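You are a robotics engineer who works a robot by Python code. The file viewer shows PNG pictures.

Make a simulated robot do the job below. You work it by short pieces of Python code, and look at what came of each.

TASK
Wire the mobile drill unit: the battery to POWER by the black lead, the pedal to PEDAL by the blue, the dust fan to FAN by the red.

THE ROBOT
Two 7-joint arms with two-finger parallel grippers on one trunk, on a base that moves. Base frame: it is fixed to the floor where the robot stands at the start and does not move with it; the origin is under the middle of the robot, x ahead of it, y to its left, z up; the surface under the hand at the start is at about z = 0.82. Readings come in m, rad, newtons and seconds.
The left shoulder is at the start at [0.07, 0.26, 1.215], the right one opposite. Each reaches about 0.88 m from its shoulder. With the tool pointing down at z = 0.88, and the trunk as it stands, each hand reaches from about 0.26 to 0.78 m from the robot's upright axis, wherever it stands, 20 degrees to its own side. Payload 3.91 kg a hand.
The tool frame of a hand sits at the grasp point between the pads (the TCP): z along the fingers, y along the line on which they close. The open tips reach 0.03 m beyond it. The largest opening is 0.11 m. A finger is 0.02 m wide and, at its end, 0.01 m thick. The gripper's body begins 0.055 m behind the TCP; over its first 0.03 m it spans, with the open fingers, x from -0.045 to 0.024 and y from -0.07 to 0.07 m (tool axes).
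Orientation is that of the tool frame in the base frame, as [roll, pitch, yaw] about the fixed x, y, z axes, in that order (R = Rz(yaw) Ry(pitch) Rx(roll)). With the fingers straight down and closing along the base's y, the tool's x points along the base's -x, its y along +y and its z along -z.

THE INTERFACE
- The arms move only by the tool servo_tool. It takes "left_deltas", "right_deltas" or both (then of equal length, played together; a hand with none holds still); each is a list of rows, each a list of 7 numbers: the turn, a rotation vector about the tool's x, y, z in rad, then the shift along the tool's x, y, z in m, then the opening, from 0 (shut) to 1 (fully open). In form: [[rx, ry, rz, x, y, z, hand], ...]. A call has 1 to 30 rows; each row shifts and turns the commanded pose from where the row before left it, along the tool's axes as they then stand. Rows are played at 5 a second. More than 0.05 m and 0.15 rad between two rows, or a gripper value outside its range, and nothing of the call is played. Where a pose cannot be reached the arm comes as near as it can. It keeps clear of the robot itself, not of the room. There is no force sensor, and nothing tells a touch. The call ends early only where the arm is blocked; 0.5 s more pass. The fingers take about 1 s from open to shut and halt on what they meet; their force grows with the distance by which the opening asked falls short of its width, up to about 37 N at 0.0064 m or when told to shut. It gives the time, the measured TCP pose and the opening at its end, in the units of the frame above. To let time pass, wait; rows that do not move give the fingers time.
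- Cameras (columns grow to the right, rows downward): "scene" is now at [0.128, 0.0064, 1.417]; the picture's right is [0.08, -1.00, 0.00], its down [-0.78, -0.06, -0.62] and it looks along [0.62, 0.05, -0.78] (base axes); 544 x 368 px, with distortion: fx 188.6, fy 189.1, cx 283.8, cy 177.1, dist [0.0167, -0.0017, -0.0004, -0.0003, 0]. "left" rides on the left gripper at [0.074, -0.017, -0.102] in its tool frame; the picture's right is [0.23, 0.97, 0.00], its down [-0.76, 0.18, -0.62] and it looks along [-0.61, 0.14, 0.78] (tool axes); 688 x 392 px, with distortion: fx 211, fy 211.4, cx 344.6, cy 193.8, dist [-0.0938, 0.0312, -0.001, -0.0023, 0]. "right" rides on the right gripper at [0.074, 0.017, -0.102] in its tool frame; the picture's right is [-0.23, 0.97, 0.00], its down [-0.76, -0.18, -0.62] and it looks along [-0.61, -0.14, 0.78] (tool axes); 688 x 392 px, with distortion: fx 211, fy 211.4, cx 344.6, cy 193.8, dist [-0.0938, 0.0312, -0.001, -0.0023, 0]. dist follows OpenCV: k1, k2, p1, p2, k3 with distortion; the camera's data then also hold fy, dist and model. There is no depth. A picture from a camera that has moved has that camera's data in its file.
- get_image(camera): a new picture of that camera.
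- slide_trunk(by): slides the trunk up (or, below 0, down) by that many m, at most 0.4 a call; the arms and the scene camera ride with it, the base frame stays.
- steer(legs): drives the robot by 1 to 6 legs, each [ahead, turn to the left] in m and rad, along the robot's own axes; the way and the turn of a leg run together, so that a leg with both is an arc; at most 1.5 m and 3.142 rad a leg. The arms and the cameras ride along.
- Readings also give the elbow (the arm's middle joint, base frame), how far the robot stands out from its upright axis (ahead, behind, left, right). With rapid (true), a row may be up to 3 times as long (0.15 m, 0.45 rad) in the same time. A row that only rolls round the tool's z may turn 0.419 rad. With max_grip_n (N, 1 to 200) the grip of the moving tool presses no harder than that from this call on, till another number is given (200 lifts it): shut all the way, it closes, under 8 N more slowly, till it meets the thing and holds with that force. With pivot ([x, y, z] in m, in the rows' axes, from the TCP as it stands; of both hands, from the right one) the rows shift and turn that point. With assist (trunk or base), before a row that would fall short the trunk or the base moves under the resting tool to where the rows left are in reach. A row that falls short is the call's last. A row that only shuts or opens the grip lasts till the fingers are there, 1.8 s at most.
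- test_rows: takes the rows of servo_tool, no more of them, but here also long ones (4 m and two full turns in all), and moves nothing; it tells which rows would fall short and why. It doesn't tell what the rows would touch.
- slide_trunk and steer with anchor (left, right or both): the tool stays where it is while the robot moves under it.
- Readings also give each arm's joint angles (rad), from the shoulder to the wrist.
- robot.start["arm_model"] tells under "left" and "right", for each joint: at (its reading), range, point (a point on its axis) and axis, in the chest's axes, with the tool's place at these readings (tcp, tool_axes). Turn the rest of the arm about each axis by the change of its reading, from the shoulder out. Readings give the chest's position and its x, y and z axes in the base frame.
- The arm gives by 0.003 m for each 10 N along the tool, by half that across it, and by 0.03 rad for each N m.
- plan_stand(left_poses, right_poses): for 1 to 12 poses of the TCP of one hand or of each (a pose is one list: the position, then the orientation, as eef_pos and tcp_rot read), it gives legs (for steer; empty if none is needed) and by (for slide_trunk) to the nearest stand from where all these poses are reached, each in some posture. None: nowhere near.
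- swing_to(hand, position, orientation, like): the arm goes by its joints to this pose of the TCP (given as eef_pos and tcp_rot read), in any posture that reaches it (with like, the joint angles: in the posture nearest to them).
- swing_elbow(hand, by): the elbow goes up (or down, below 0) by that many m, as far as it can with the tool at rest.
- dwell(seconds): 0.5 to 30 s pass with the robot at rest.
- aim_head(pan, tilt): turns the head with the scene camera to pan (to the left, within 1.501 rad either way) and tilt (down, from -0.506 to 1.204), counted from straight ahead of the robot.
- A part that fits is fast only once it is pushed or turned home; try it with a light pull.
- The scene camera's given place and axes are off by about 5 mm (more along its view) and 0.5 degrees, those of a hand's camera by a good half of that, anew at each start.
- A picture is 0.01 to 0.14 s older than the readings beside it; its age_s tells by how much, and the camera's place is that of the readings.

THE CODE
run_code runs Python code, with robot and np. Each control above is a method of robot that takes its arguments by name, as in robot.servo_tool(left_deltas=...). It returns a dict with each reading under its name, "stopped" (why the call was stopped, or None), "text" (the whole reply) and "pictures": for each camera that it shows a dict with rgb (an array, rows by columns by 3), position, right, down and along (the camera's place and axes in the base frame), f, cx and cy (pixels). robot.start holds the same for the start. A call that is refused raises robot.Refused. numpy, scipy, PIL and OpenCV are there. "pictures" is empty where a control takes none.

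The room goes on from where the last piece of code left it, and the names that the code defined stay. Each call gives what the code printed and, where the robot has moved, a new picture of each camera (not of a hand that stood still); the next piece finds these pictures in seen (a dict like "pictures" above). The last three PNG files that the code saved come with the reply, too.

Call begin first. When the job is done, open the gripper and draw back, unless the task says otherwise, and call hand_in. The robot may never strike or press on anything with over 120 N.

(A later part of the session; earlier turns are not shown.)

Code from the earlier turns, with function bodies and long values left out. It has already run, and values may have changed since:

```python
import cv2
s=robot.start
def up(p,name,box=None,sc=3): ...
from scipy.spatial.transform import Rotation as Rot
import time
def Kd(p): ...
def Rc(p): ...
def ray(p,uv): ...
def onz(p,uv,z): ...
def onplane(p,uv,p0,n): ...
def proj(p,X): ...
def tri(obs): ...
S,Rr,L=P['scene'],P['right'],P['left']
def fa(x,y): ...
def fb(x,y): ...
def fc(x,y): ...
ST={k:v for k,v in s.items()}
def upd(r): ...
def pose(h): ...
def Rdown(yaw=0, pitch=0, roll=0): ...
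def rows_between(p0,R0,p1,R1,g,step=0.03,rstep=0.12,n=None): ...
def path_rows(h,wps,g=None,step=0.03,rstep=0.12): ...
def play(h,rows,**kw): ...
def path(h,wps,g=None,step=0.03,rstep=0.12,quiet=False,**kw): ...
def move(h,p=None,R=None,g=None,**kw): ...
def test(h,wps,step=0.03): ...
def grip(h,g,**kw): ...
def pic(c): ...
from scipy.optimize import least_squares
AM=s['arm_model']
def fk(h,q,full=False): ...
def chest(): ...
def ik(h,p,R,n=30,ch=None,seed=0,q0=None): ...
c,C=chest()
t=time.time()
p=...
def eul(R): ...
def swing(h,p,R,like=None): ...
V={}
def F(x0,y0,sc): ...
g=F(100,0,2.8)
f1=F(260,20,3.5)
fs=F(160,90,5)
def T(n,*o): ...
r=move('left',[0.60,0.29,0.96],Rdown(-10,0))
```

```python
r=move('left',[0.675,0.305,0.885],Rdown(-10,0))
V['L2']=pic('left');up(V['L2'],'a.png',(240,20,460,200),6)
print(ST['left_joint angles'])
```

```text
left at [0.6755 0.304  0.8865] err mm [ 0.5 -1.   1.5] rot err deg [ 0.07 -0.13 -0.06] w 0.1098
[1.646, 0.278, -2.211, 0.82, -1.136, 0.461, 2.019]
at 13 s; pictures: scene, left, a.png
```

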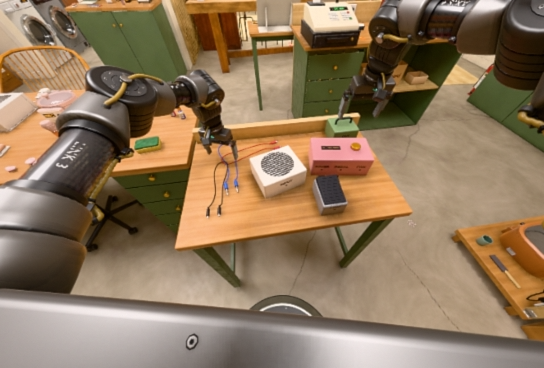

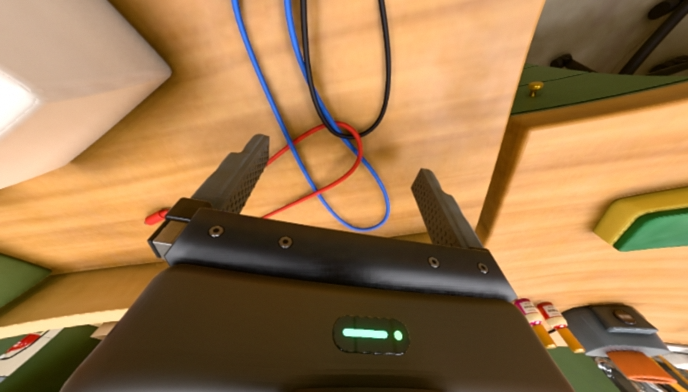

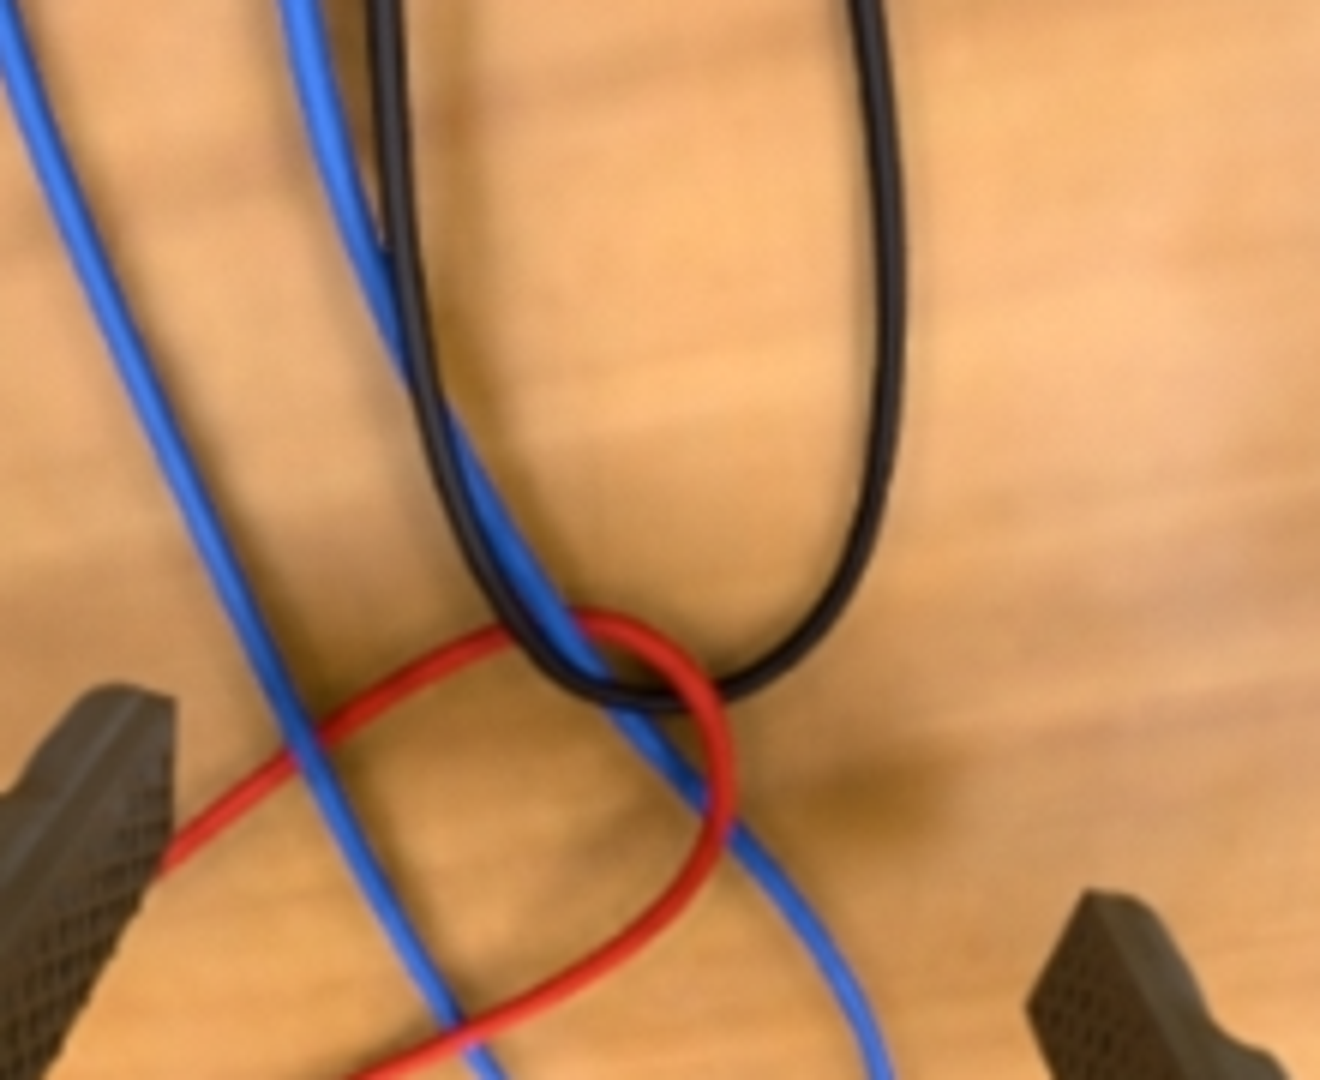

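```python
move('left',[0.52,0.36,1.08],Rdown(-20,0))
CAL={'left':[],'right':[]}
def snap(h,name=None,cal=True):
    p=pic(h);p=dict(p);p['tcp']=pose(h);p['hand']=h;p['base']=list(ST['robot x, y, heading'])
    if cal: CAL[h].append(p)
    if name:V[name]=p
    return p
views=[([0.66,-0.2,1.02],Rdown(10,0)),([0.60,-0.2,0.99],Rdown(10,15)),([0.56,-0.12,0.99],Rdown(25,20)),([0.52,-0.1,1.0],Rdown(20,0)),([0.45,-0.15,0.98],Rdown(15,15)),
([0.55,-0.22,1.0],Rdown(50,10)),([0.62,-0.24,1.01],Rdown(90,0)),([0.64,-0.2,1.02],Rdown(130,0)),([0.62,-0.15,1.02],Rdown(180,0)),([0.5,-0.2,1.05],Rdown(180,0))]
for p,R in views:
    r=move('right',p,R); 
    if 'out of reach' in r['text']: print(r['text'])
    snap('right'); print(np.round(ST['right_joint angles'],2))
def sheet(ps,name,cols=2,sc=1):
    ims=[p['rgb'] if isinstance(p,dict) else p for p in ps]
    while len(ims)%cols: ims.append(np.zeros_like(ims[0]))
    A=np.vstack([np.hstack(ims[i:i+cols]) for i in range(0,len(ims),cols)]);up(A,name,None,sc)
sheet(CAL['right'][:6],'a.png');sheet(CAL['right'][6:],'b.png')
```

```text
left at [0.5191 0.3588 1.0803] err mm [-0.9 -1.2  0.3] rot err deg [-0.29 -0.02  0.43] w 0.1098
right at [ 0.6605 -0.2012  1.0199] err mm [ 0.5 -1.2 -0.1] rot err deg [ 0.12 -0.15 -0.11] w 0.1099
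[ 1.93  0.15 -2.25  1.03 -1.2   0.61  2.28]
right at [ 0.6011 -0.1988  0.9887] err mm [ 1.1  1.2 -1.3] rot err deg [-0.08 -0.03 -0.13] w 0.1099
[ 1.93  0.44 -2.08  1.7  -1.06  0.05  2.65]
right at [ 0.5594 -0.1194  0.9894] err mm [-0.6  0.6 -0.6] rot err deg [0.08 0.04 0.1 ] w 0.1099
[ 1.93  0.36 -2.02  1.88 -1.   -0.08  2.63]
right at [ 0.5221 -0.1013  1.0009] err mm [ 2.1 -1.3  0.9] rot err deg [ 0.23  0.14 -0.03] w 0.1099
[ 1.94  0.2  -2.    1.71 -1.17  0.32  2.72]
right at [ 0.466  -0.1401  0.9837] err mm [16.   9.9  3.7] rot err deg [-1.06  3.26  1.27] w 0.1099
time_s: 21.1
left_eef_pos: [0.5198, 0.3583, 1.0792]
left_tcp_rot: [-3.135, -0.001, 2.8]
left_grip_width: 0.1098
left_joint angles: [2.21, 0.728, -2.187, 1.772, -1.318, 0.426, 2.18]
left_elbow: [0.3203, 0.4912, 1.3787]
right_eef_pos: [0.466, -0.1401, 0.9837]
right_tcp_rot: [-3.139, 0.202, -2.857]
right_grip_width: 0.1099
right_joint angles: [1.716, 0.421, -1.651, 2.147, -1.457, -0.101, 3.009]
right_elbow: [0.4253, -0.3855, 1.2657]
right hand out of reach, approached as far as the arm can: row 3 (row 3: joint 5, 7 at its end (1 is at the shoulder); short by 0.019 m and 0.07 rad)
right joints allow a turn about the tool's z of: [0.0, -5.934]
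trunk travel left (down, up): [-0.725, 0.215]
robot x, y, heading: [0.0014, 0.0005, 0.001]
stands out: [0.574, 0.284, 0.576, 0.447]
chest position: [-0.0002, 0.0015, 1.2153]
chest axes: [[1.0, 0.0, -0.0004], [0.0, 1.0, -0.0003], [0.0004, 0.0003, 1.0]]
head pan, tilt: [0.08, 0.895]
[ 1.72  0.42 -1.65  2.15 -1.46 -0.1   3.01]
right at [ 0.5492 -0.2184  1.003 ] err mm [-0.8  1.6  3. ] rot err deg [ 0.01 -0.2   0.03] w 0.1099
[ 1.87  0.6  -1.88  1.81 -1.21  0.14  1.92]
right at [ 0.6191 -0.2402  1.0088] err mm [-0.9 -0.2 -1.2] rot err deg [0.11 0.44 0.1 ] w 0.1099
[ 1.92  0.35 -2.12  1.31 -1.25  0.43  0.94]
right at [ 0.6392 -0.2005  1.0188] err mm [-0.8 -0.5 -1.2] rot err deg [-0.07 -0.01 -0.02] w 0.1099
[ 1.97  0.2  -2.26  1.21 -1.13  0.57  0.3 ]
right at [ 0.621  -0.1499  1.0203] err mm [1.  0.1 0.3] rot err deg [-0.09 -0.17  0.06] w 0.1099
[ 1.99  0.14 -2.24  1.3  -1.08  0.56 -0.42]
right at [ 0.5001 -0.1998  1.0535] err mm [0.1 0.2 3.5] rot err deg [-0.03 -0.4  -0.11] w 0.1099
[ 2.15  0.43 -2.12  1.93 -1.12  0.38 -0.13]
at 30 s; pictures: scene, right, left, a.png, b.png
```

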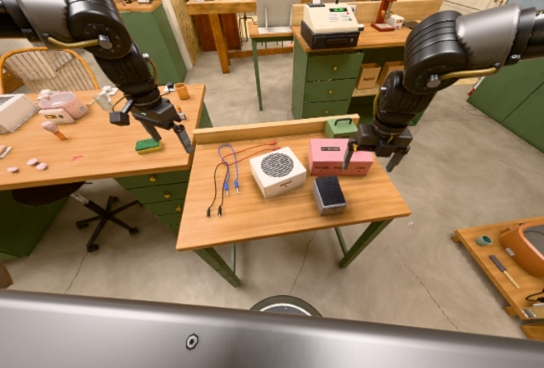

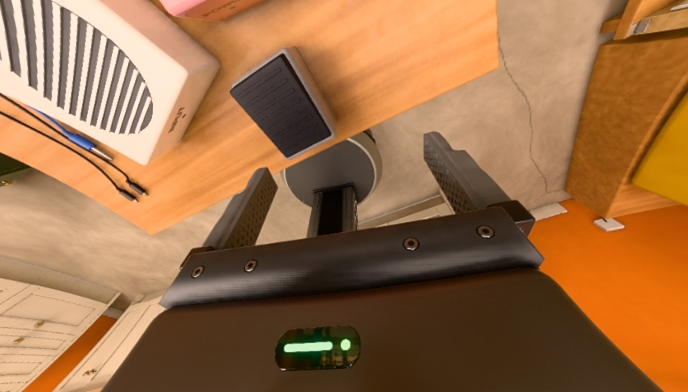

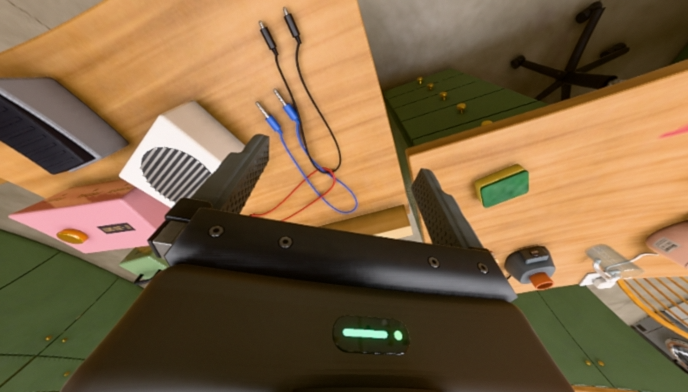

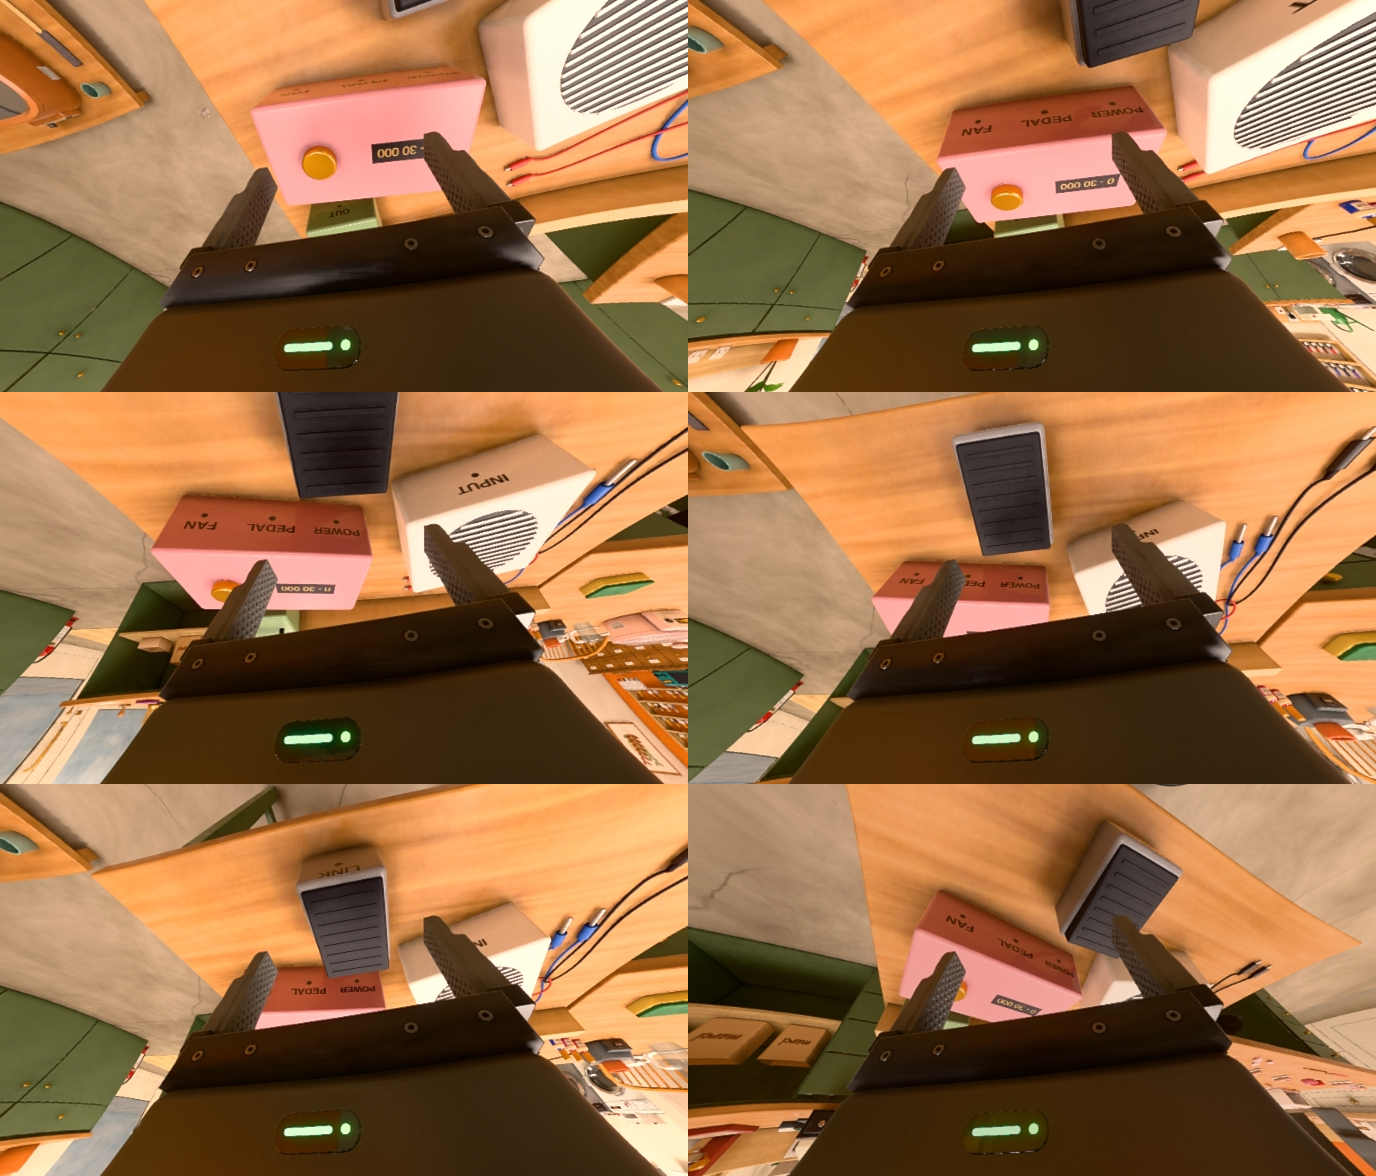

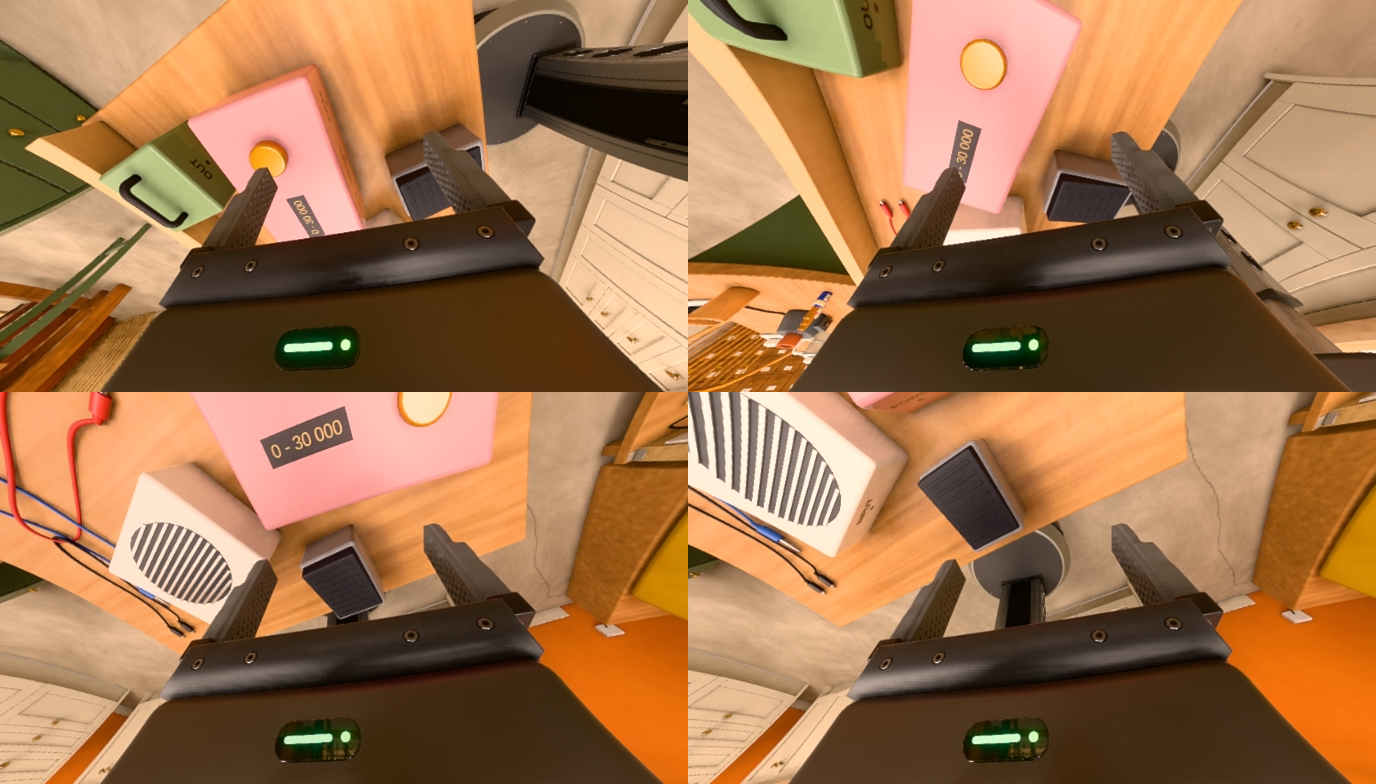

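```python
up(seen['scene'],'a.png',(160,200,430,340),5)
Sx=seen['scene']
for uv in [(236,287),(241,282),(343,267),(339,262)]: print(uv,onz(Sx,uv,0))
need={'INPUT':([0.515,0.015,0.878],31.5),'FAN':([0.61,-0.258,0.878],4),'PEDAL':([0.58,-0.184,0.878],4),'POWER':([0.595,-0.105,0.878],4),'OUT':([0.795,-0.223,0.878],14),'OUTup':([0.795,-0.223,1.0],14),'LINK':([0.40,-0.155,0.878],14.5),'red':([0.81,0.105,0.85],-60),'redup':([0.81,0.105,1.0],-60),'blu':([0.555,0.21,0.85],180),'blk':([0.435,0.29,0.85],190)}
def chs(x,y,hd,z=1.215): return np.array([x,y,z]),Rot.from_euler('z',hd,degrees=True).as_matrix()
for st in [(0.13,-0.03,0)]:
  for h in ('right','left'):
    for k,(p,yw) in need.items():
        o=ik(h,p,Rdown(yw),n=8,ch=chs(*st))
        print(st,h,k,[(round(m,2),np.round(q,2).tolist()) for m,q,e in o[:2]])
```

```text
(236, 287) [0.3177 0.3353 0.    ]
(241, 282) [0.3486 0.3092 0.    ]
(343, 267) [ 0.4964 -0.3769  0.    ]
(339, 262) [ 0.5269 -0.3526  0.    ]
(0.13, -0.03, 0) right INPUT [(np.float64(0.03), [1.65, -0.18, -1.94, 1.79, -1.18, -0.0, 2.97])]
(0.13, -0.03, 0) right FAN [(np.float64(0.16), [1.69, 0.54, -2.03, 1.91, -1.16, -0.04, 2.85])]
(0.13, -0.03, 0) right PEDAL []
(0.13, -0.03, 0) right POWER [(np.float64(0.0), [1.91, -0.02, -2.41, 1.85, -0.68, 0.13, -3.0])]
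(0.13, -0.03, 0) right OUT [(np.float64(0.28), [1.6, 0.12, -2.09, 0.82, -1.19, 0.37, 2.09]), (np.float64(0.06), [1.59, -0.35, 2.08, 0.81, 1.2, 0.35, -2.34])]
(0.13, -0.03, 0) right OUTup [(np.float64(0.26), [1.87, 0.13, -2.23, 0.98, -1.2, 0.58, 2.19]), (np.float64(0.06), [1.88, -0.34, 2.29, 0.97, 1.21, 0.58, -2.45])]
(0.13, -0.03, 0) right LINK [(np.float64(0.0), [1.86, -0.11, -2.37, 2.51, -0.78, -0.42, -2.64])]
(0.13, -0.03, 0) right red []
(0.13, -0.03, 0) right redup []
(0.13, -0.03, 0) right blu []
(0.13, -0.03, 0) right blk []
(0.13, -0.03, 0) left INPUT [(np.float64(0.4), [1.73, 0.02, -2.06, 2.04, -1.07, -0.07, -2.2])]
(0.13, -0.03, 0) left FAN []
(0.13, -0.03, 0) left PEDAL []
(0.13, -0.03, 0) left POWER [(np.float64(0.11), [1.74, -0.28, -2.12, 1.45, -0.99, 0.23, -2.89])]
(0.13, -0.03, 0) left OUT []
(0.13, -0.03, 0) left OUTup []
(0.13, -0.03, 0) left LINK []
(0.13, -0.03, 0) left red [(np.float64(0.17), [1.54, -0.12, -2.39, 0.56, -1.02, 0.65, 1.4]), (np.float64(0.1), [1.47, -0.23, 2.29, 0.34, 1.16, 0.65, -2.9])]
(0.13, -0.03, 0) left redup [(np.float64(0.19), [1.85, -0.07, -2.37, 0.79, -1.13, 0.76, 1.44]), (np.float64(0.06), [1.76, -0.29, 2.25, 0.53, 1.41, 0.62, -2.84])]
(0.13, -0.03, 0) left blu [(np.float64(0.35), [1.64, 0.59, -2.09, 2.09, -1.12, -0.18, -0.13])]
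(0.13, -0.03, 0) left blk [(np.float64(0.05), [1.76, -0.25, 2.44, 2.46, 0.84, -0.46, -0.21]), (np.float64(0.04), [1.61, 0.88, -2.19, 2.47, -1.16, -0.43, 0.1])]
at 30 s; pictures: a.png
```

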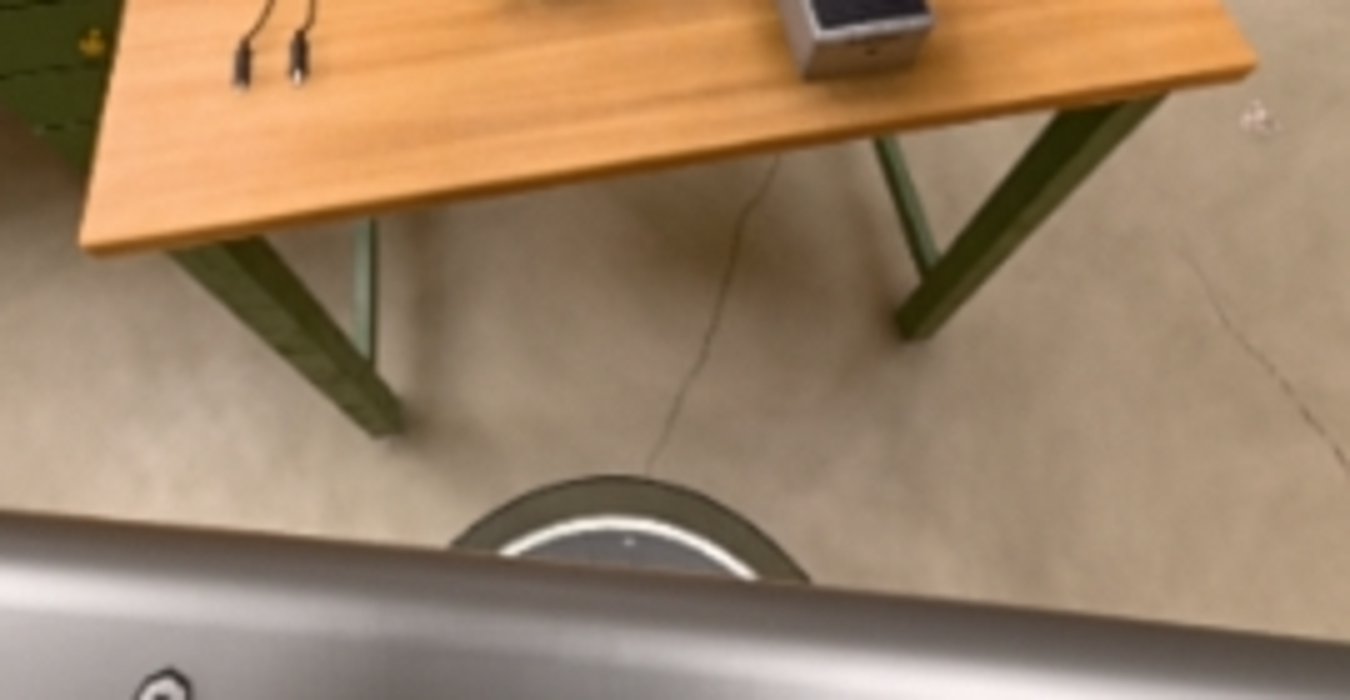

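```python
def dw(t=0.6): return upd(robot.dwell(seconds=t))
OLD=CAL['right'];CAL={'left':[],'right':[]}
def tour(h,views):
    for p,R in views:
        r=move(h,p,R,quiet=True)
        if 'out of reach' in r['text']: print('short',p)
        a=pose(h)[0];dw(0.8);b=pose(h)[0]
        snap(h); print(len(CAL[h])-1,np.round((a-p)*1e3,1),np.round((b-p)*1e3,1),np.round(np.degrees(Rot.from_matrix(pose(h)[1]@R.T).as_rotvec()),2),np.round(ST[h+'_joint angles'],2))
tour('right',[([0.62,-0.16,1.0],Rdown(180,0)),([0.66,-0.18,1.0],Rdown(215,0)),([0.66,-0.14,1.0],Rdown(135,0)),([0.68,-0.16,1.0],Rdown(90,0)),([0.64,-0.2,0.98],Rdown(70,10)),
([0.72,-0.2,0.99],Rdown(15,5)),([0.73,-0.22,0.99],Rdown(45,10)),([0.66,-0.15,0.98],Rdown(0,10)),([0.60,-0.22,0.94],Rdown(5,20)),([0.58,-0.13,0.96],Rdown(10,20)),([0.58,-0.2,0.95],Rdown(40,20)),([0.53,-0.05,0.96],Rdown(45,15))])
sheet(CAL['right'][:6],'a.png');sheet(CAL['right'][6:],'b.png')
```

```text
0 [-1.3 -2.8 -3.8] [-1.5 -3.2 -3.5] [-0.15  0.11 -0.17] [ 1.94  0.17 -2.23  1.31 -1.09  0.5  -0.43]
1 [ 1.2  2.9 -0.1] [ 1.   3.  -0.1] [0.42 0.16 0.24] [ 1.91  0.1  -2.31  1.04 -1.1   0.64 -1.22]
2 [0.3 0.2 2.2] [1.7 0.3 0.6] [-0.15 -0.02 -0.09] [ 1.84  0.03 -2.14  0.9  -1.28  0.56  0.09]
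3 [-1.5 -1.5 -0.9] [-1.7 -1.2 -1.1] [ 0.    0.09 -0.13] [ 1.8  -0.   -2.19  0.72 -1.32  0.62  0.74]
4 [-1.5  0.7  2.1] [-0.6  1.7  1. ] [-0.08 -0.31  0.28] [ 1.77  0.39 -1.92  1.27 -1.19  0.31  1.27]
5 [ 0.6  0.3 -0.4] [ 0.6 -0.8 -0.4] [-0.04  0.06 -0.3 ] [ 1.71 -0.04 -2.31  0.42 -1.26  0.71  1.87]
6 [ 1.2 -0.8 -0.1] [ 0.9 -1.1 -0.3] [-0.08  0.13  0.13] [ 1.76  0.11 -2.26  0.63 -1.09  0.68  1.46]
7 [0.  0.6 0.8] [0.1 0.4 0.7] [-0.15 -0.37 -0.17] [ 1.78  0.2  -1.92  1.19 -1.26  0.15  2.58]
8 [-2.7  2.   0.2] [-0.4  1.3  0. ] [0.31 0.49 0.03] [ 1.73  0.53 -1.93  1.74 -1.12 -0.21  2.67]
9 [-1.1 -0.2 -1.6] [-0.9  0.2 -1.4] [0.03 0.01 0.07] [ 1.76  0.35 -1.88  1.77 -1.18 -0.2   2.8 ]
10 [ 1.5 -0.6  1. ] [ 1.2 -0.6  1.1] [-0.21 -0.47 -0.09] [ 1.76  0.61 -1.93  1.8  -0.98 -0.07  2.05]
11 [ 1.5 -1.6  1.3] [ 1.4 -1.5  1.3] [ 0.35  0.17 -0.23] [ 1.76  0.25 -1.85  1.79 -1.11 -0.05  2.34]
at 60 s; pictures: scene, right, a.png, b.png
```

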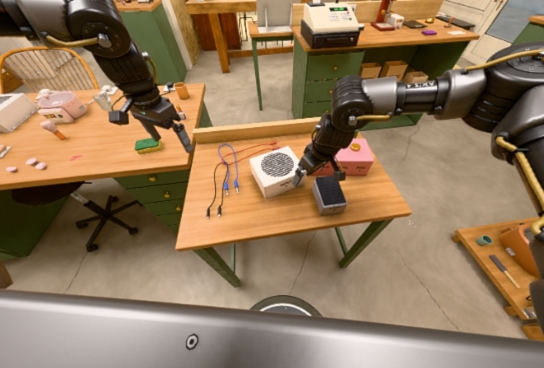

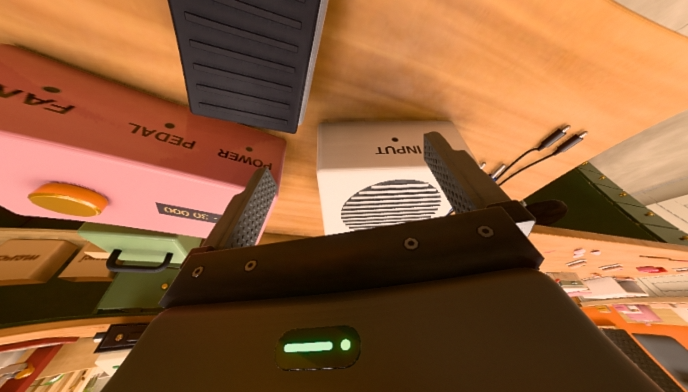

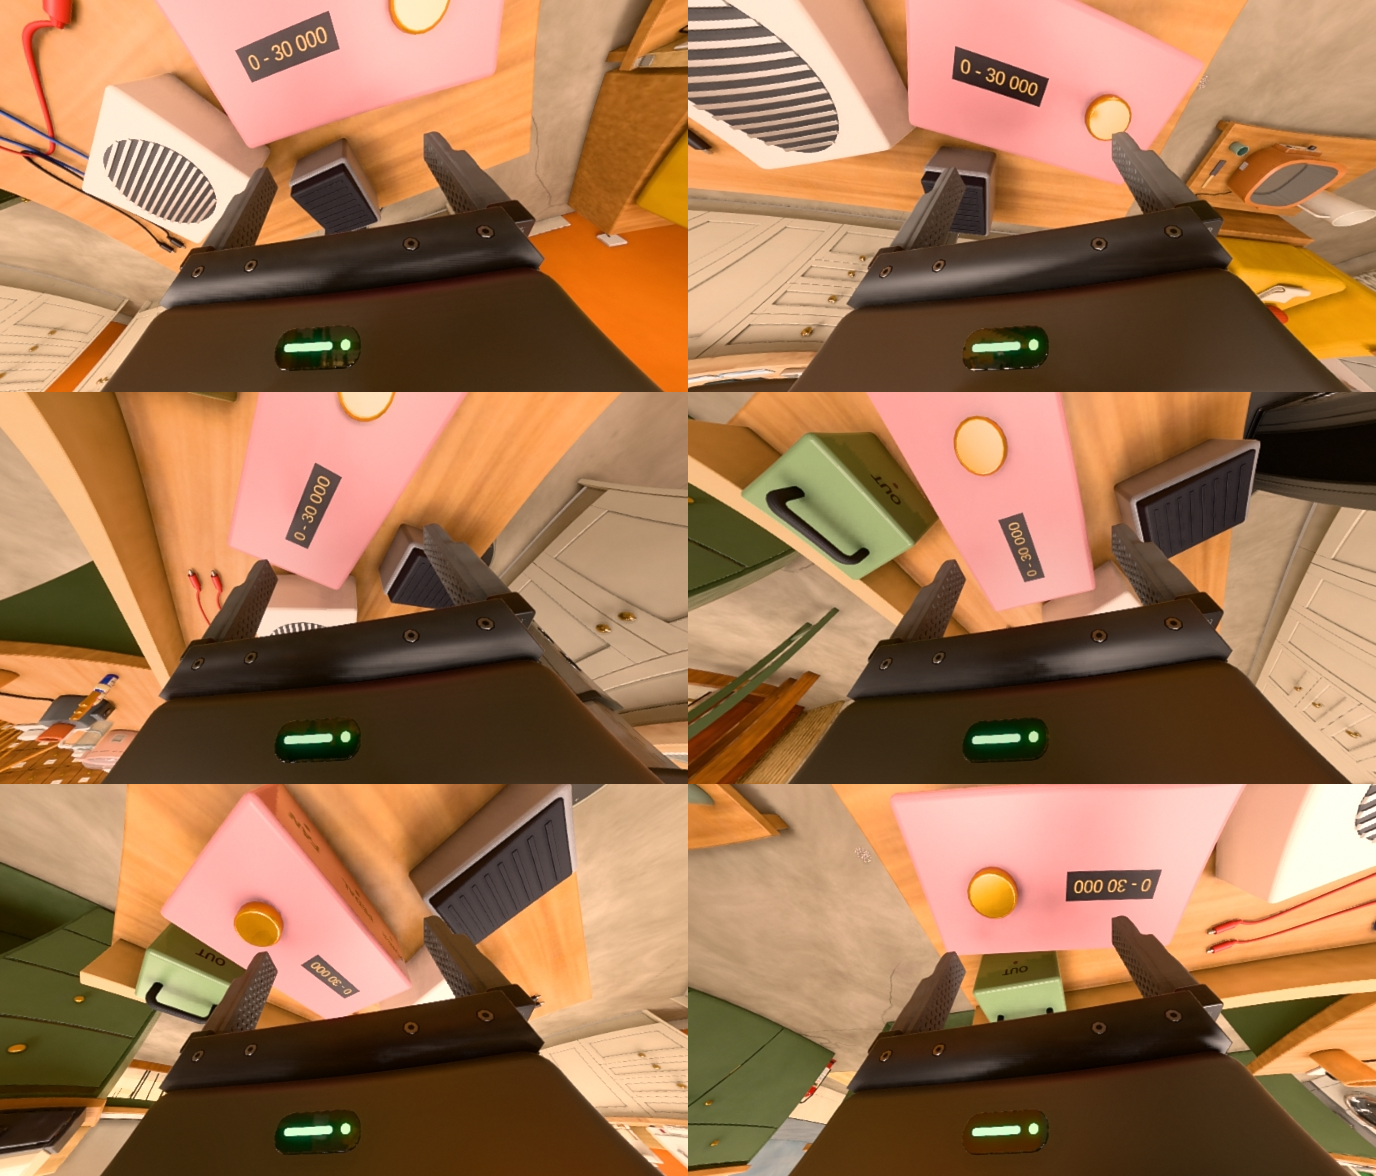

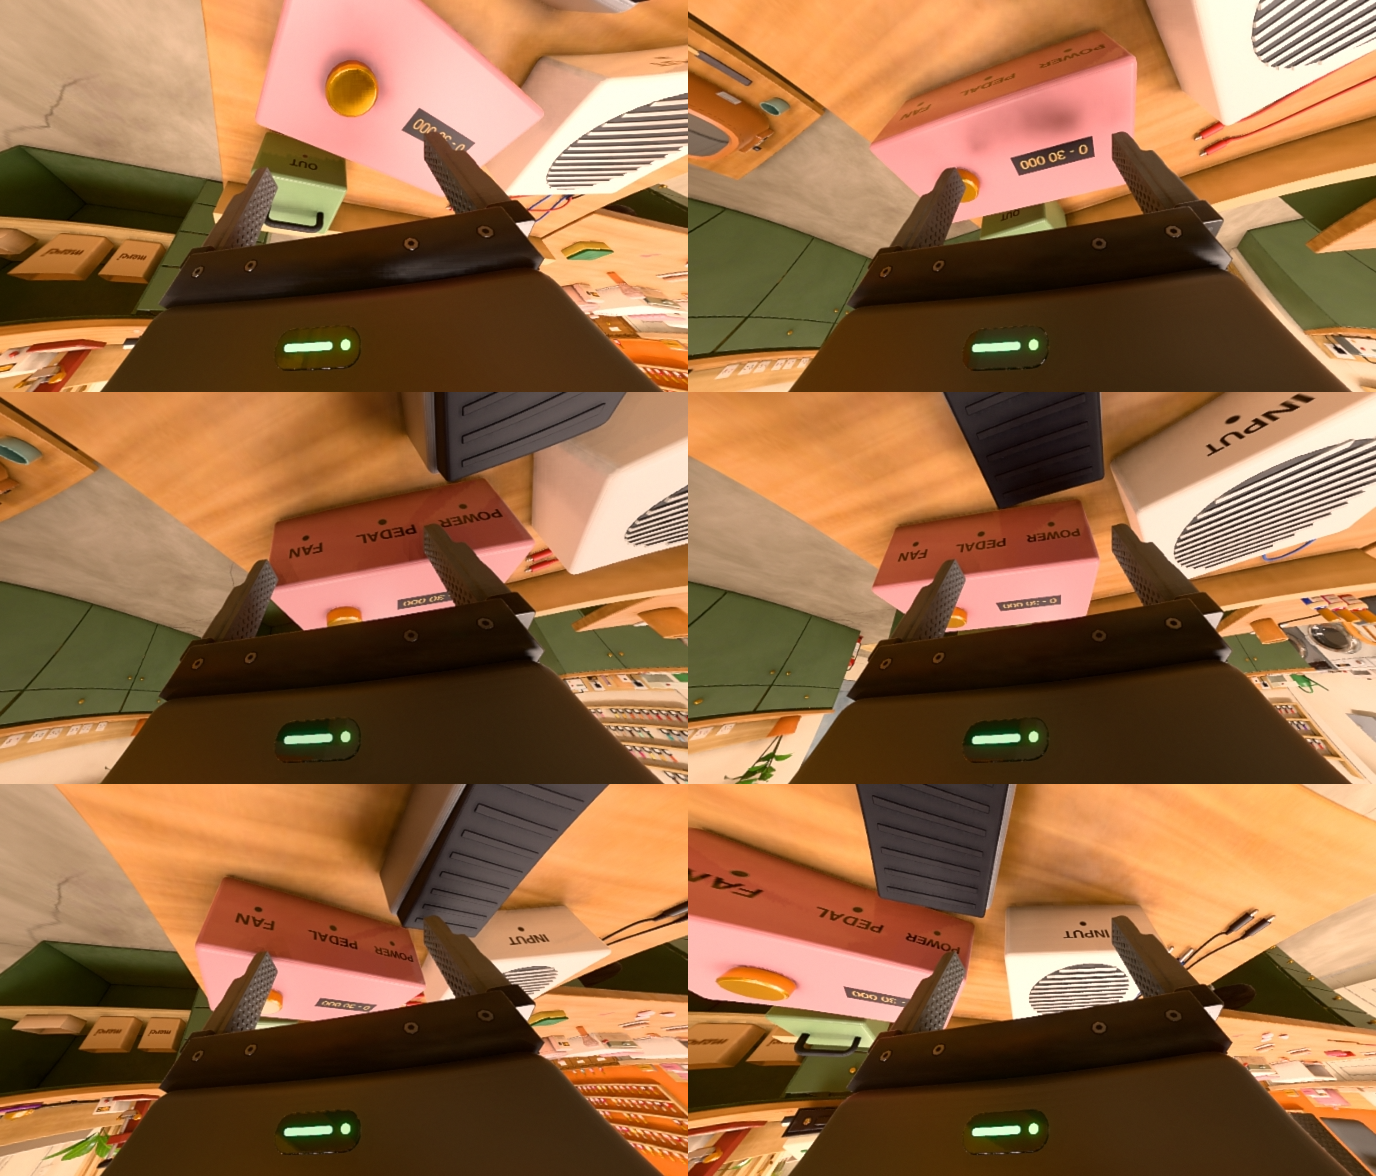

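```python
HE={'left':np.zeros(6),'right':np.zeros(6)}
def cor(p,he=None):
    if 'hand' not in p: return p
    he=HE[p['hand']] if he is None else he
    R=Rc(p);q=dict(p);q.pop('hand')
    q['position']=np.array(p['position'])+R@he[:3];R2=R@Rot.from_rotvec(he[3:6]).as_matrix()
    q['right'],q['down'],q['along']=R2.T;return q
def projf(p,X):
    Y=(np.asarray(X)-p['position'])@Rc(p);x=Y[...,0]/Y[...,2];y=Y[...,1]/Y[...,2];k=p['dist'];r2=x*x+y*y
    rad=1+k[0]*r2+k[1]*r2*r2
    xd=x*rad+2*k[2]*x*y+k[3]*(r2+2*x*x);yd=y*rad+k[2]*(r2+2*y*y)+2*k[3]*x*y
    return np.stack([p['f']*xd+p['cx'],p['fy']*yd+p['cy']],-1),Y[...,2]
def ortho(p,c,u,v,w,h,res):
    p=cor(p);nx=int(round(w/res));ny=int(round(h/res))
    a=(np.arange(nx)-(nx-1)/2)*res;b=(np.arange(ny)-(ny-1)/2)*res
    X=np.array(c)+a[None,:,None]*np.array(u)+b[:,None,None]*np.array(v)
    uv,z=projf(p,X);uv[z<0.01]=-100
    return cv2.remap(p['rgb'],uv[...,0].astype(np.float32),uv[...,1].astype(np.float32),cv2.INTER_CUBIC)
def axes(yaw):
    a=np.radians(yaw);return np.array([np.cos(a),np.sin(a),0]),np.array([np.sin(a),-np.cos(a),0]) # forward, rightwards
Z=np.array([0,0,1.])
f,rt=axes(4.2)
lab=onz(cor(CAL['right'][0]),(288,46),0.90);print(lab)
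ims=[ortho(p,lab,rt,-f,0.09,0.045,0.0003) for p in CAL['right']+OLD]
sheet(ims,'a.png',4)
ims=[ortho(p,[0.635,-0.18,0.86],rt,-Z,0.24,0.08,0.0004) for p in CAL['right'][7:]+OLD[:6]]
sheet(ims,'b.png',2)
```

```text
[ 0.6957 -0.1328  0.9   ]
at 60 s; pictures: a.png, b.png
```

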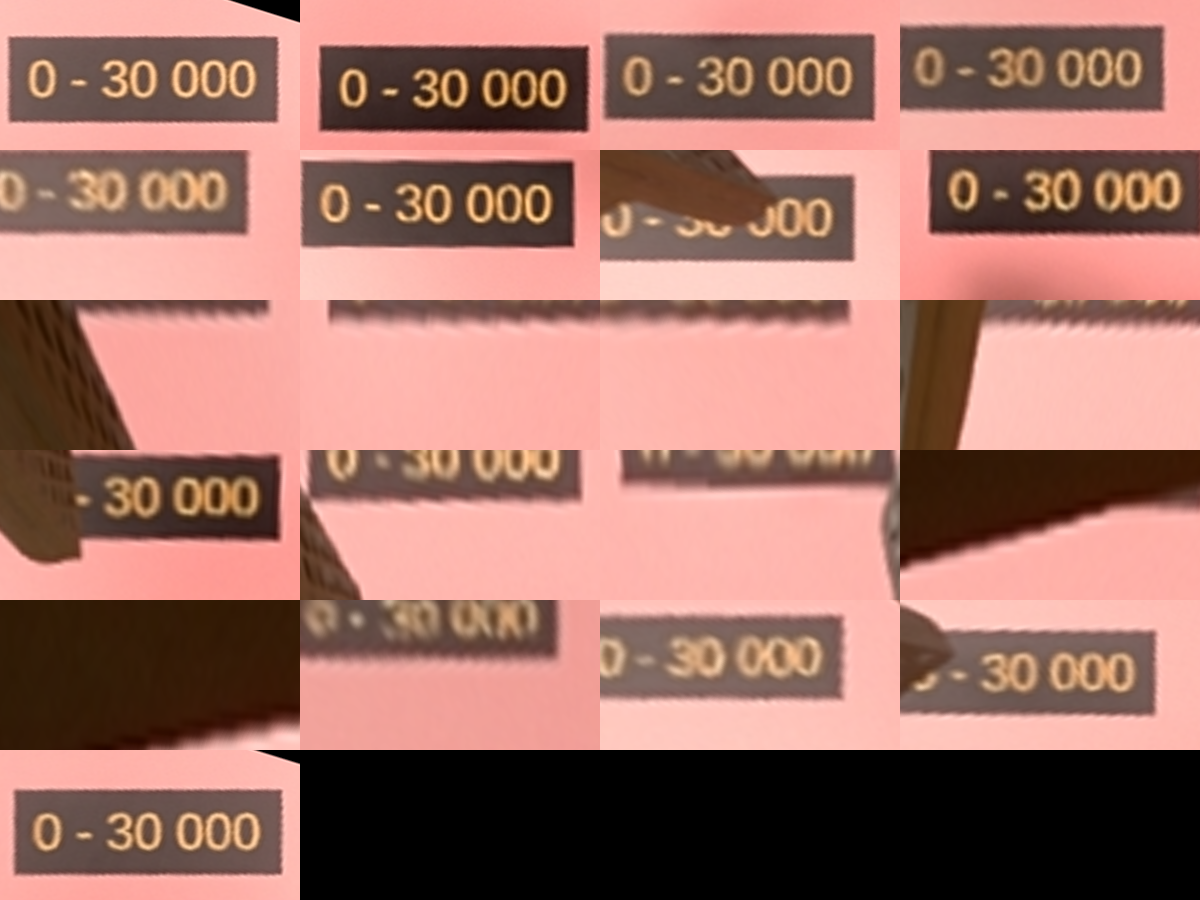

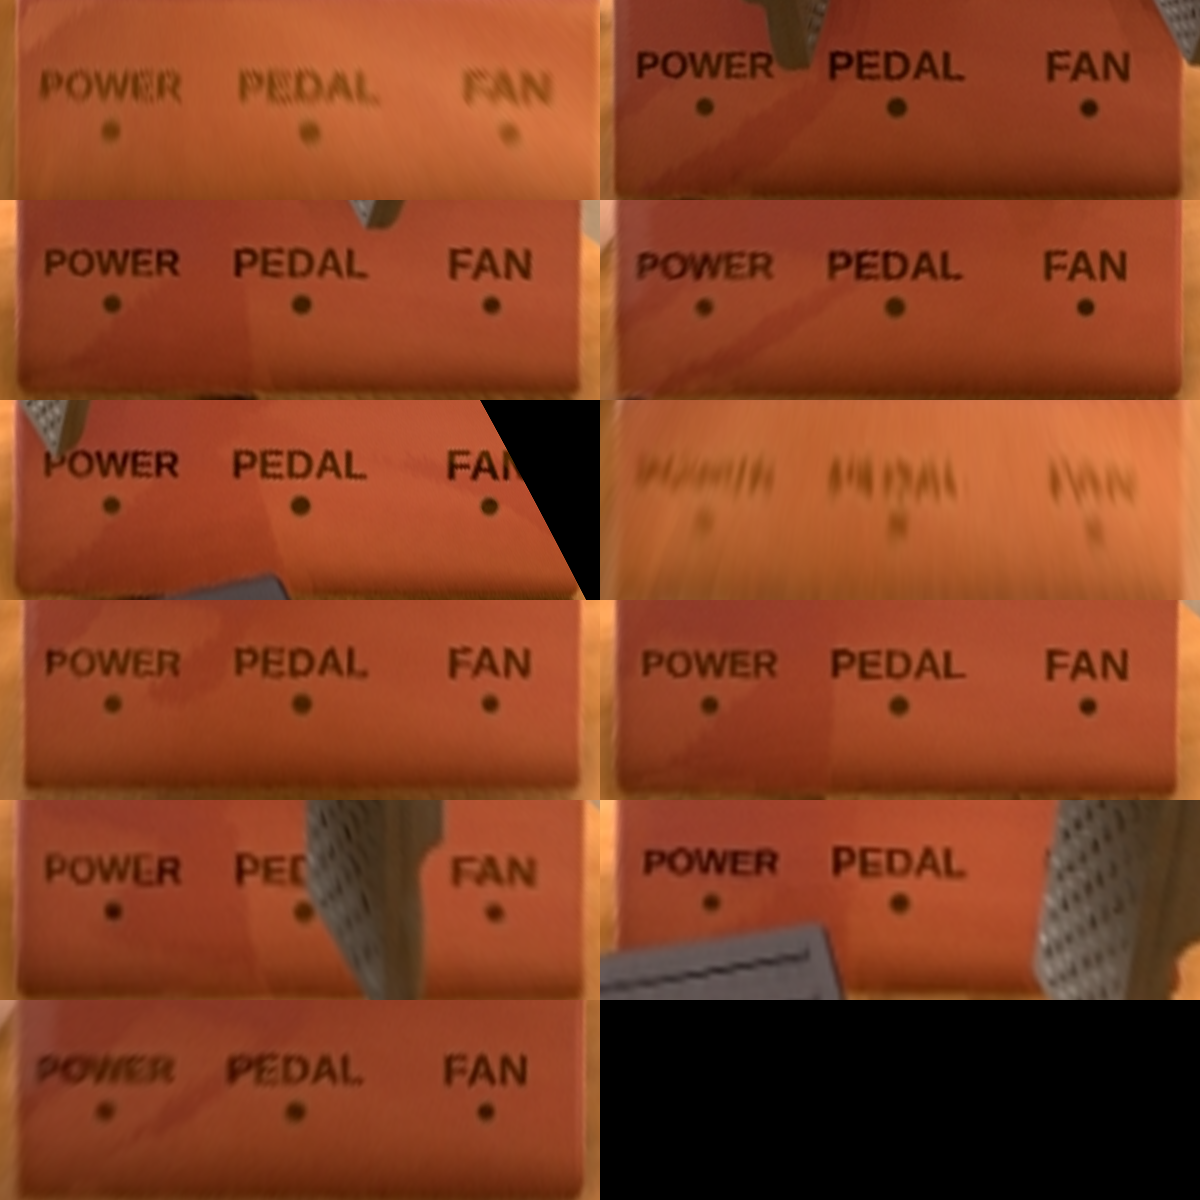

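```python
def gray(im):
    g=im.astype(np.float32).mean(2);return cv2.GaussianBlur(g,(0,0),1.5)
RES=0.0003
def match(p,ft,search,tpl=None):
    pc=cor(p);c=ft['c'];n=np.cross(ft['u'],ft['v'])
    d=c-pc['position'];dist=np.linalg.norm(d)
    if -abs(np.dot(d/dist,n))>-0.3 or np.dot(d,n)<0 or dist>0.5: return None
    uv,z=projf(pc,c)
    if z<0.03 or not(5<uv[0]<p['rgb'].shape[1]-5 and 5<uv[1]<260): return None
    im=gray(ortho(p,c,ft['u'],ft['v'],ft['w']+2*search,ft['h']+2*search,RES))
    m=cv2.matchTemplate(im,ft['tpl'],cv2.TM_CCOEFF_NORMED);_,sc,_,(x,y)=cv2.minMaxLoc(m)
    if not(0<x<m.shape[1]-1 and 0<y<m.shape[0]-1): return None
    dx=0.5*(m[y,x-1]-m[y,x+1])/(m[y,x-1]-2*m[y,x]+m[y,x+1]);dy=0.5*(m[y-1,x]-m[y+1,x])/(m[y-1,x]-2*m[y,x]+m[y+1,x])
    X=c+(x+dx-(m.shape[1]-1)/2)*RES*ft['u']+(y+dy-(m.shape[0]-1)/2)*RES*ft['v']
    return projf(pc,X)[0],sc
FT={}
def addft(name,p,c,u,v,w,h):
    FT[name]=dict(c=np.array(c,float),u=u,v=v,w=w,h=h,ref=p);retpl(name)
def retpl(name):
    ft=FT[name];ft['tpl']=gray(ortho(ft['ref'],ft['c'],ft['u'],ft['v'],ft['w'],ft['h'],RES))
C=CAL['right']
addft('labL',C[1],lab+rt*(-0.022)-f*0.004,rt,-f,0.042,0.033)
addft('labR',C[1],lab+rt*(0.026)-f*0.004,rt,-f,0.042,0.033)
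c0=np.array([0.635,-0.18,0.86])
for n,x,y in [('POWER',112,104),('PEDAL',301,105),('FAN',491,106)]:
    addft(n,C[9],c0+rt*(x-299.5)*.0004-Z*(y-99.5-20)*.0004,rt,-Z,0.036,0.036)
f2,r2=axes(31.5);addft('INPUT',C[10],onplane(cor(C[10]),(520,150),[0.5405,0.0306,0.853],f2),r2,-Z,0.036,0.036)
f3,r3=axes(14);addft('OUT',C[6],onplane(cor(C[6]),(304,160),[0.822,-0.218,0.86],f3),r3,-Z,0.045,0.036)
def observe(views,names,search,thr=0.8):
    obs=[]
    for p in views:
        for n in names:
            m=match(p,FT[n],search)
            if m and m[1]>thr: obs.append((p,n,m[0],m[1]))
    return obs
def BA(obs,hands,show=True):
    names=[n for n in FT if sum(o[1]==n for o in obs)>=2];obs=[o for o in obs if o[1] in names]
    x0=np.r_[np.concatenate([HE[h] for h in hands]) if hands else [],np.concatenate([FT[n]['c'] for n in names])];k=6*len(hands)
    def res(x):
        he=dict(HE);he.update({h:x[6*i:6*i+6] for i,h in enumerate(hands)});cache={};r=[]
        for p,n,uv,sc in obs:
            if id(p) not in cache: cache[id(p)]=cor(p,he[p['hand']])
            j=k+3*names.index(n);r+=list(projf(cache[id(p)],x[j:j+3])[0]-uv)
        for h in hands: r+=list(he[h][:3]/0.003*0.3)+list(he[h][3:]/0.006*0.3)
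        return np.array(r)
    o=least_squares(res,x0,loss='soft_l1',f_scale=0.4,x_scale=0.001)
    for i,h in enumerate(hands): HE[h]=o.x[6*i:6*i+6]
    for i,n in enumerate(names): FT[n]['c']=o.x[k+3*i:k+3*i+3];retpl(n)
    r=o.fun[:2*len(obs)].reshape(-1,2)
    if show:
        print('n',len(obs),'median px',np.median(np.linalg.norm(r,axis=1)),'rms',np.sqrt((r**2).mean()))
        sd=np.sqrt(np.diag(np.linalg.inv(o.jac.T@o.jac)))*0.3
        for i,h in enumerate(hands): print(h,HE[h][:3]*1e3,np.degrees(HE[h][3:]),'sd',sd[6*i:6*i+3]*1e3,np.degrees(sd[6*i+3:6*i+6]))
        for n in names: print(n,FT[n]['c'],sum(o_[1]==n for o_ in obs))
    return obs,r
for it,se in enumerate([0.03,0.012,0.006,0.004]):
    obs=observe(C,FT,se);obs,r=BA(obs,['right'],it==3)
for (p,n,uv,sc),e in zip(obs,r): print([id(q) for q in C].index(id(p)),n,round(sc,2),np.round(e,2))
sheet([cv2.resize(np.dstack([FT[n]['tpl']]*3).astype(np.uint8),(200,200)) for n in FT],'a.png',4)
```

```text
n 37 median px 0.4357545444762419 rms 0.578430856139951
right [ 1.4863 -1.5636  1.1065] [-0.0985 -0.4135 -0.0035] sd [0.612  0.8987 0.895 ] [0.162  0.1696 0.0671]
labL [ 0.6934 -0.1138  0.9139] 9
labR [ 0.6952 -0.1576  0.914 ] 12
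POWER [ 0.6269 -0.1045  0.8643] 4
PEDAL [ 0.6322 -0.1796  0.8642] 4
FAN [ 0.6371 -0.2548  0.8652] 3
INPUT [0.5444 0.0216 0.8679] 3
OUT [ 0.8251 -0.2171  0.8652] 2
0 labL 0.99 [ 0.28 -1.01]
0 labR 0.99 [ 0.29 -0.42]
1 labL 1.0 [-0.26  0.14]
1 labR 1.0 [-0.52  0.47]
2 labL 0.99 [0.45 0.36]
2 labR 0.99 [0.54 1.12]
3 labL 0.98 [-0.47 -0.14]
3 labR 0.99 [-0.33 -0.29]
3 OUT 0.92 [ 0.11 -0.01]
4 labL 0.97 [-0.18 -0.12]
4 labR 0.98 [-0.05 -0.23]
5 labL 0.99 [-0.11 -1.89]
5 labR 0.98 [-0.05 -2.31]
6 labR 0.88 [-0.25  1.52]
6 OUT 0.99 [-0.12  0.1 ]
7 labL 0.99 [1.16 1.21]
7 labR 0.99 [1.39 0.81]
8 labR 0.96 [-0.3  -0.04]
8 POWER 0.96 [-0.3   0.08]
8 PEDAL 0.98 [-0.11  0.06]
8 FAN 0.98 [0.09 0.14]
9 labL 0.95 [ 0.35 -0.29]
9 labR 0.95 [ 0.34 -0.37]
9 POWER 0.99 [ 0.2  -0.64]
9 PEDAL 0.99 [ 0.13 -0.59]
9 FAN 1.0 [-0.07 -0.38]
9 INPUT 0.97 [ 0.09 -0.92]
10 labL 0.84 [-0.04  0.34]
10 labR 0.95 [-0.29  0.13]
10 POWER 0.93 [0.19 0.29]
10 PEDAL 0.97 [0.03 0.13]
10 FAN 0.98 [-0.06  0.09]
10 INPUT 1.0 [-0.41  0.46]
11 labR 0.96 [0.29 0.2 ]
11 POWER 0.97 [-0.14  0.07]
11 PEDAL 0.97 [-0.11  0.12]
11 INPUT 0.96 [-0.4   0.24]
at 60 s; pictures: a.png
```

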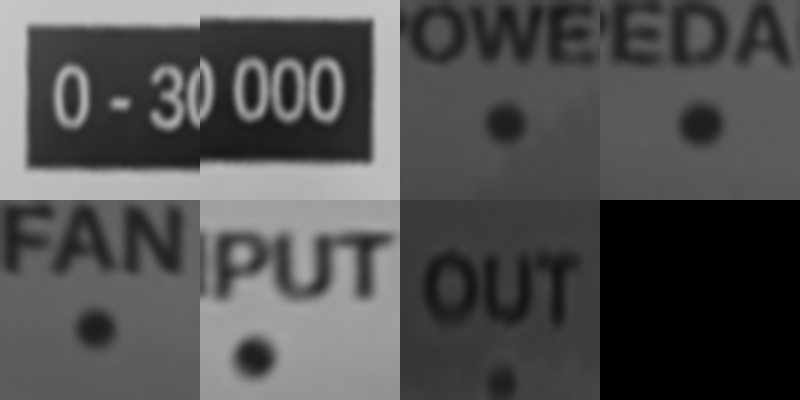

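```python
for i,p in enumerate(C):
    t,R=p['tcp'];print(i,R.T@(p['position']-t)*1e3,np.degrees(Rot.from_matrix(R.T@Rc(p)).as_rotvec()),p['age_s'])
a=[snap('right',cal=False) for _ in range(2)];dw(2);a+=[snap('right',cal=False)];dw(2);a+=[snap('right',cal=False)]
for p in [C[11]]+a:
    print(p['position'],p['along'],p['right'],[np.round(match(p,FT[n],0.004)[0],2) for n in('PEDAL','INPUT','labR')])
```

```text
0 [  75.8388   15.1393 -103.113 ] [-27.4819 -34.6658  98.6079] 0.069
1 [  74.5648   18.5772 -101.6951] [-27.3822 -34.5005  98.8081] 0.074
2 [  75.6099   16.7306 -102.7225] [-27.497  -34.5245  98.7787] 0.09
3 [  72.0353   16.1039 -102.0745] [-27.4197 -34.4978  98.74  ] 0.077
4 [  72.7257   15.5684 -102.5152] [-27.4023 -34.454   98.6869] 0.1
5 [  71.2897   16.9664 -102.1076] [-27.5588 -34.4727  98.7561] 0.085
6 [  74.5271   17.6548 -102.0511] [-27.5301 -34.4461  98.7911] 0.075
7 [  73.7889   16.6015 -101.4835] [-27.4014 -34.4202  98.8517] 0.078
8 [  73.7911   18.4413 -103.102 ] [-27.3793 -34.4454  98.773 ] 0.085
9 [  71.9628   16.878  -101.1997] [-27.2647 -34.5631  98.7292] 0.091
10 [  73.1042   18.2328 -101.9073] [-27.3675 -34.4962  98.6735] 0.097
11 [  72.7055   17.8525 -100.6476] [-27.5549 -34.5542  98.7401] 0.084
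[ 0.4507 -0.1071  1.0396] [ 0.6581  0.4601 -0.596 ] [-0.5304  0.8451  0.0669] [array([167.54, 128.14]), array([389.27, 145.7 ]), array([173.64, 209.98])]
[ 0.4507 -0.1071  1.0396] [ 0.6581  0.4601 -0.596 ] [-0.5304  0.8451  0.0669] [array([167.53, 128.14]), array([389.26, 145.7 ]), array([173.63, 209.98])]
[ 0.4507 -0.1071  1.0396] [ 0.6581  0.4601 -0.596 ] [-0.5304  0.8451  0.0669] [array([167.53, 128.14]), array([389.26, 145.71]), array([173.64, 209.97])]
[ 0.4507 -0.1071  1.0396] [ 0.6581  0.4601 -0.5959] [-0.5304  0.8451  0.0669] [array([167.47, 128.04]), array([389.22, 145.65]), array([173.57, 209.88])]
[ 0.4507 -0.1071  1.0396] [ 0.6581  0.4601 -0.5959] [-0.5303  0.8451  0.0668] [array([167.49, 128.04]), array([389.24, 145.64]), array([173.61, 209.88])]
at 64 s; pictures: scene
```

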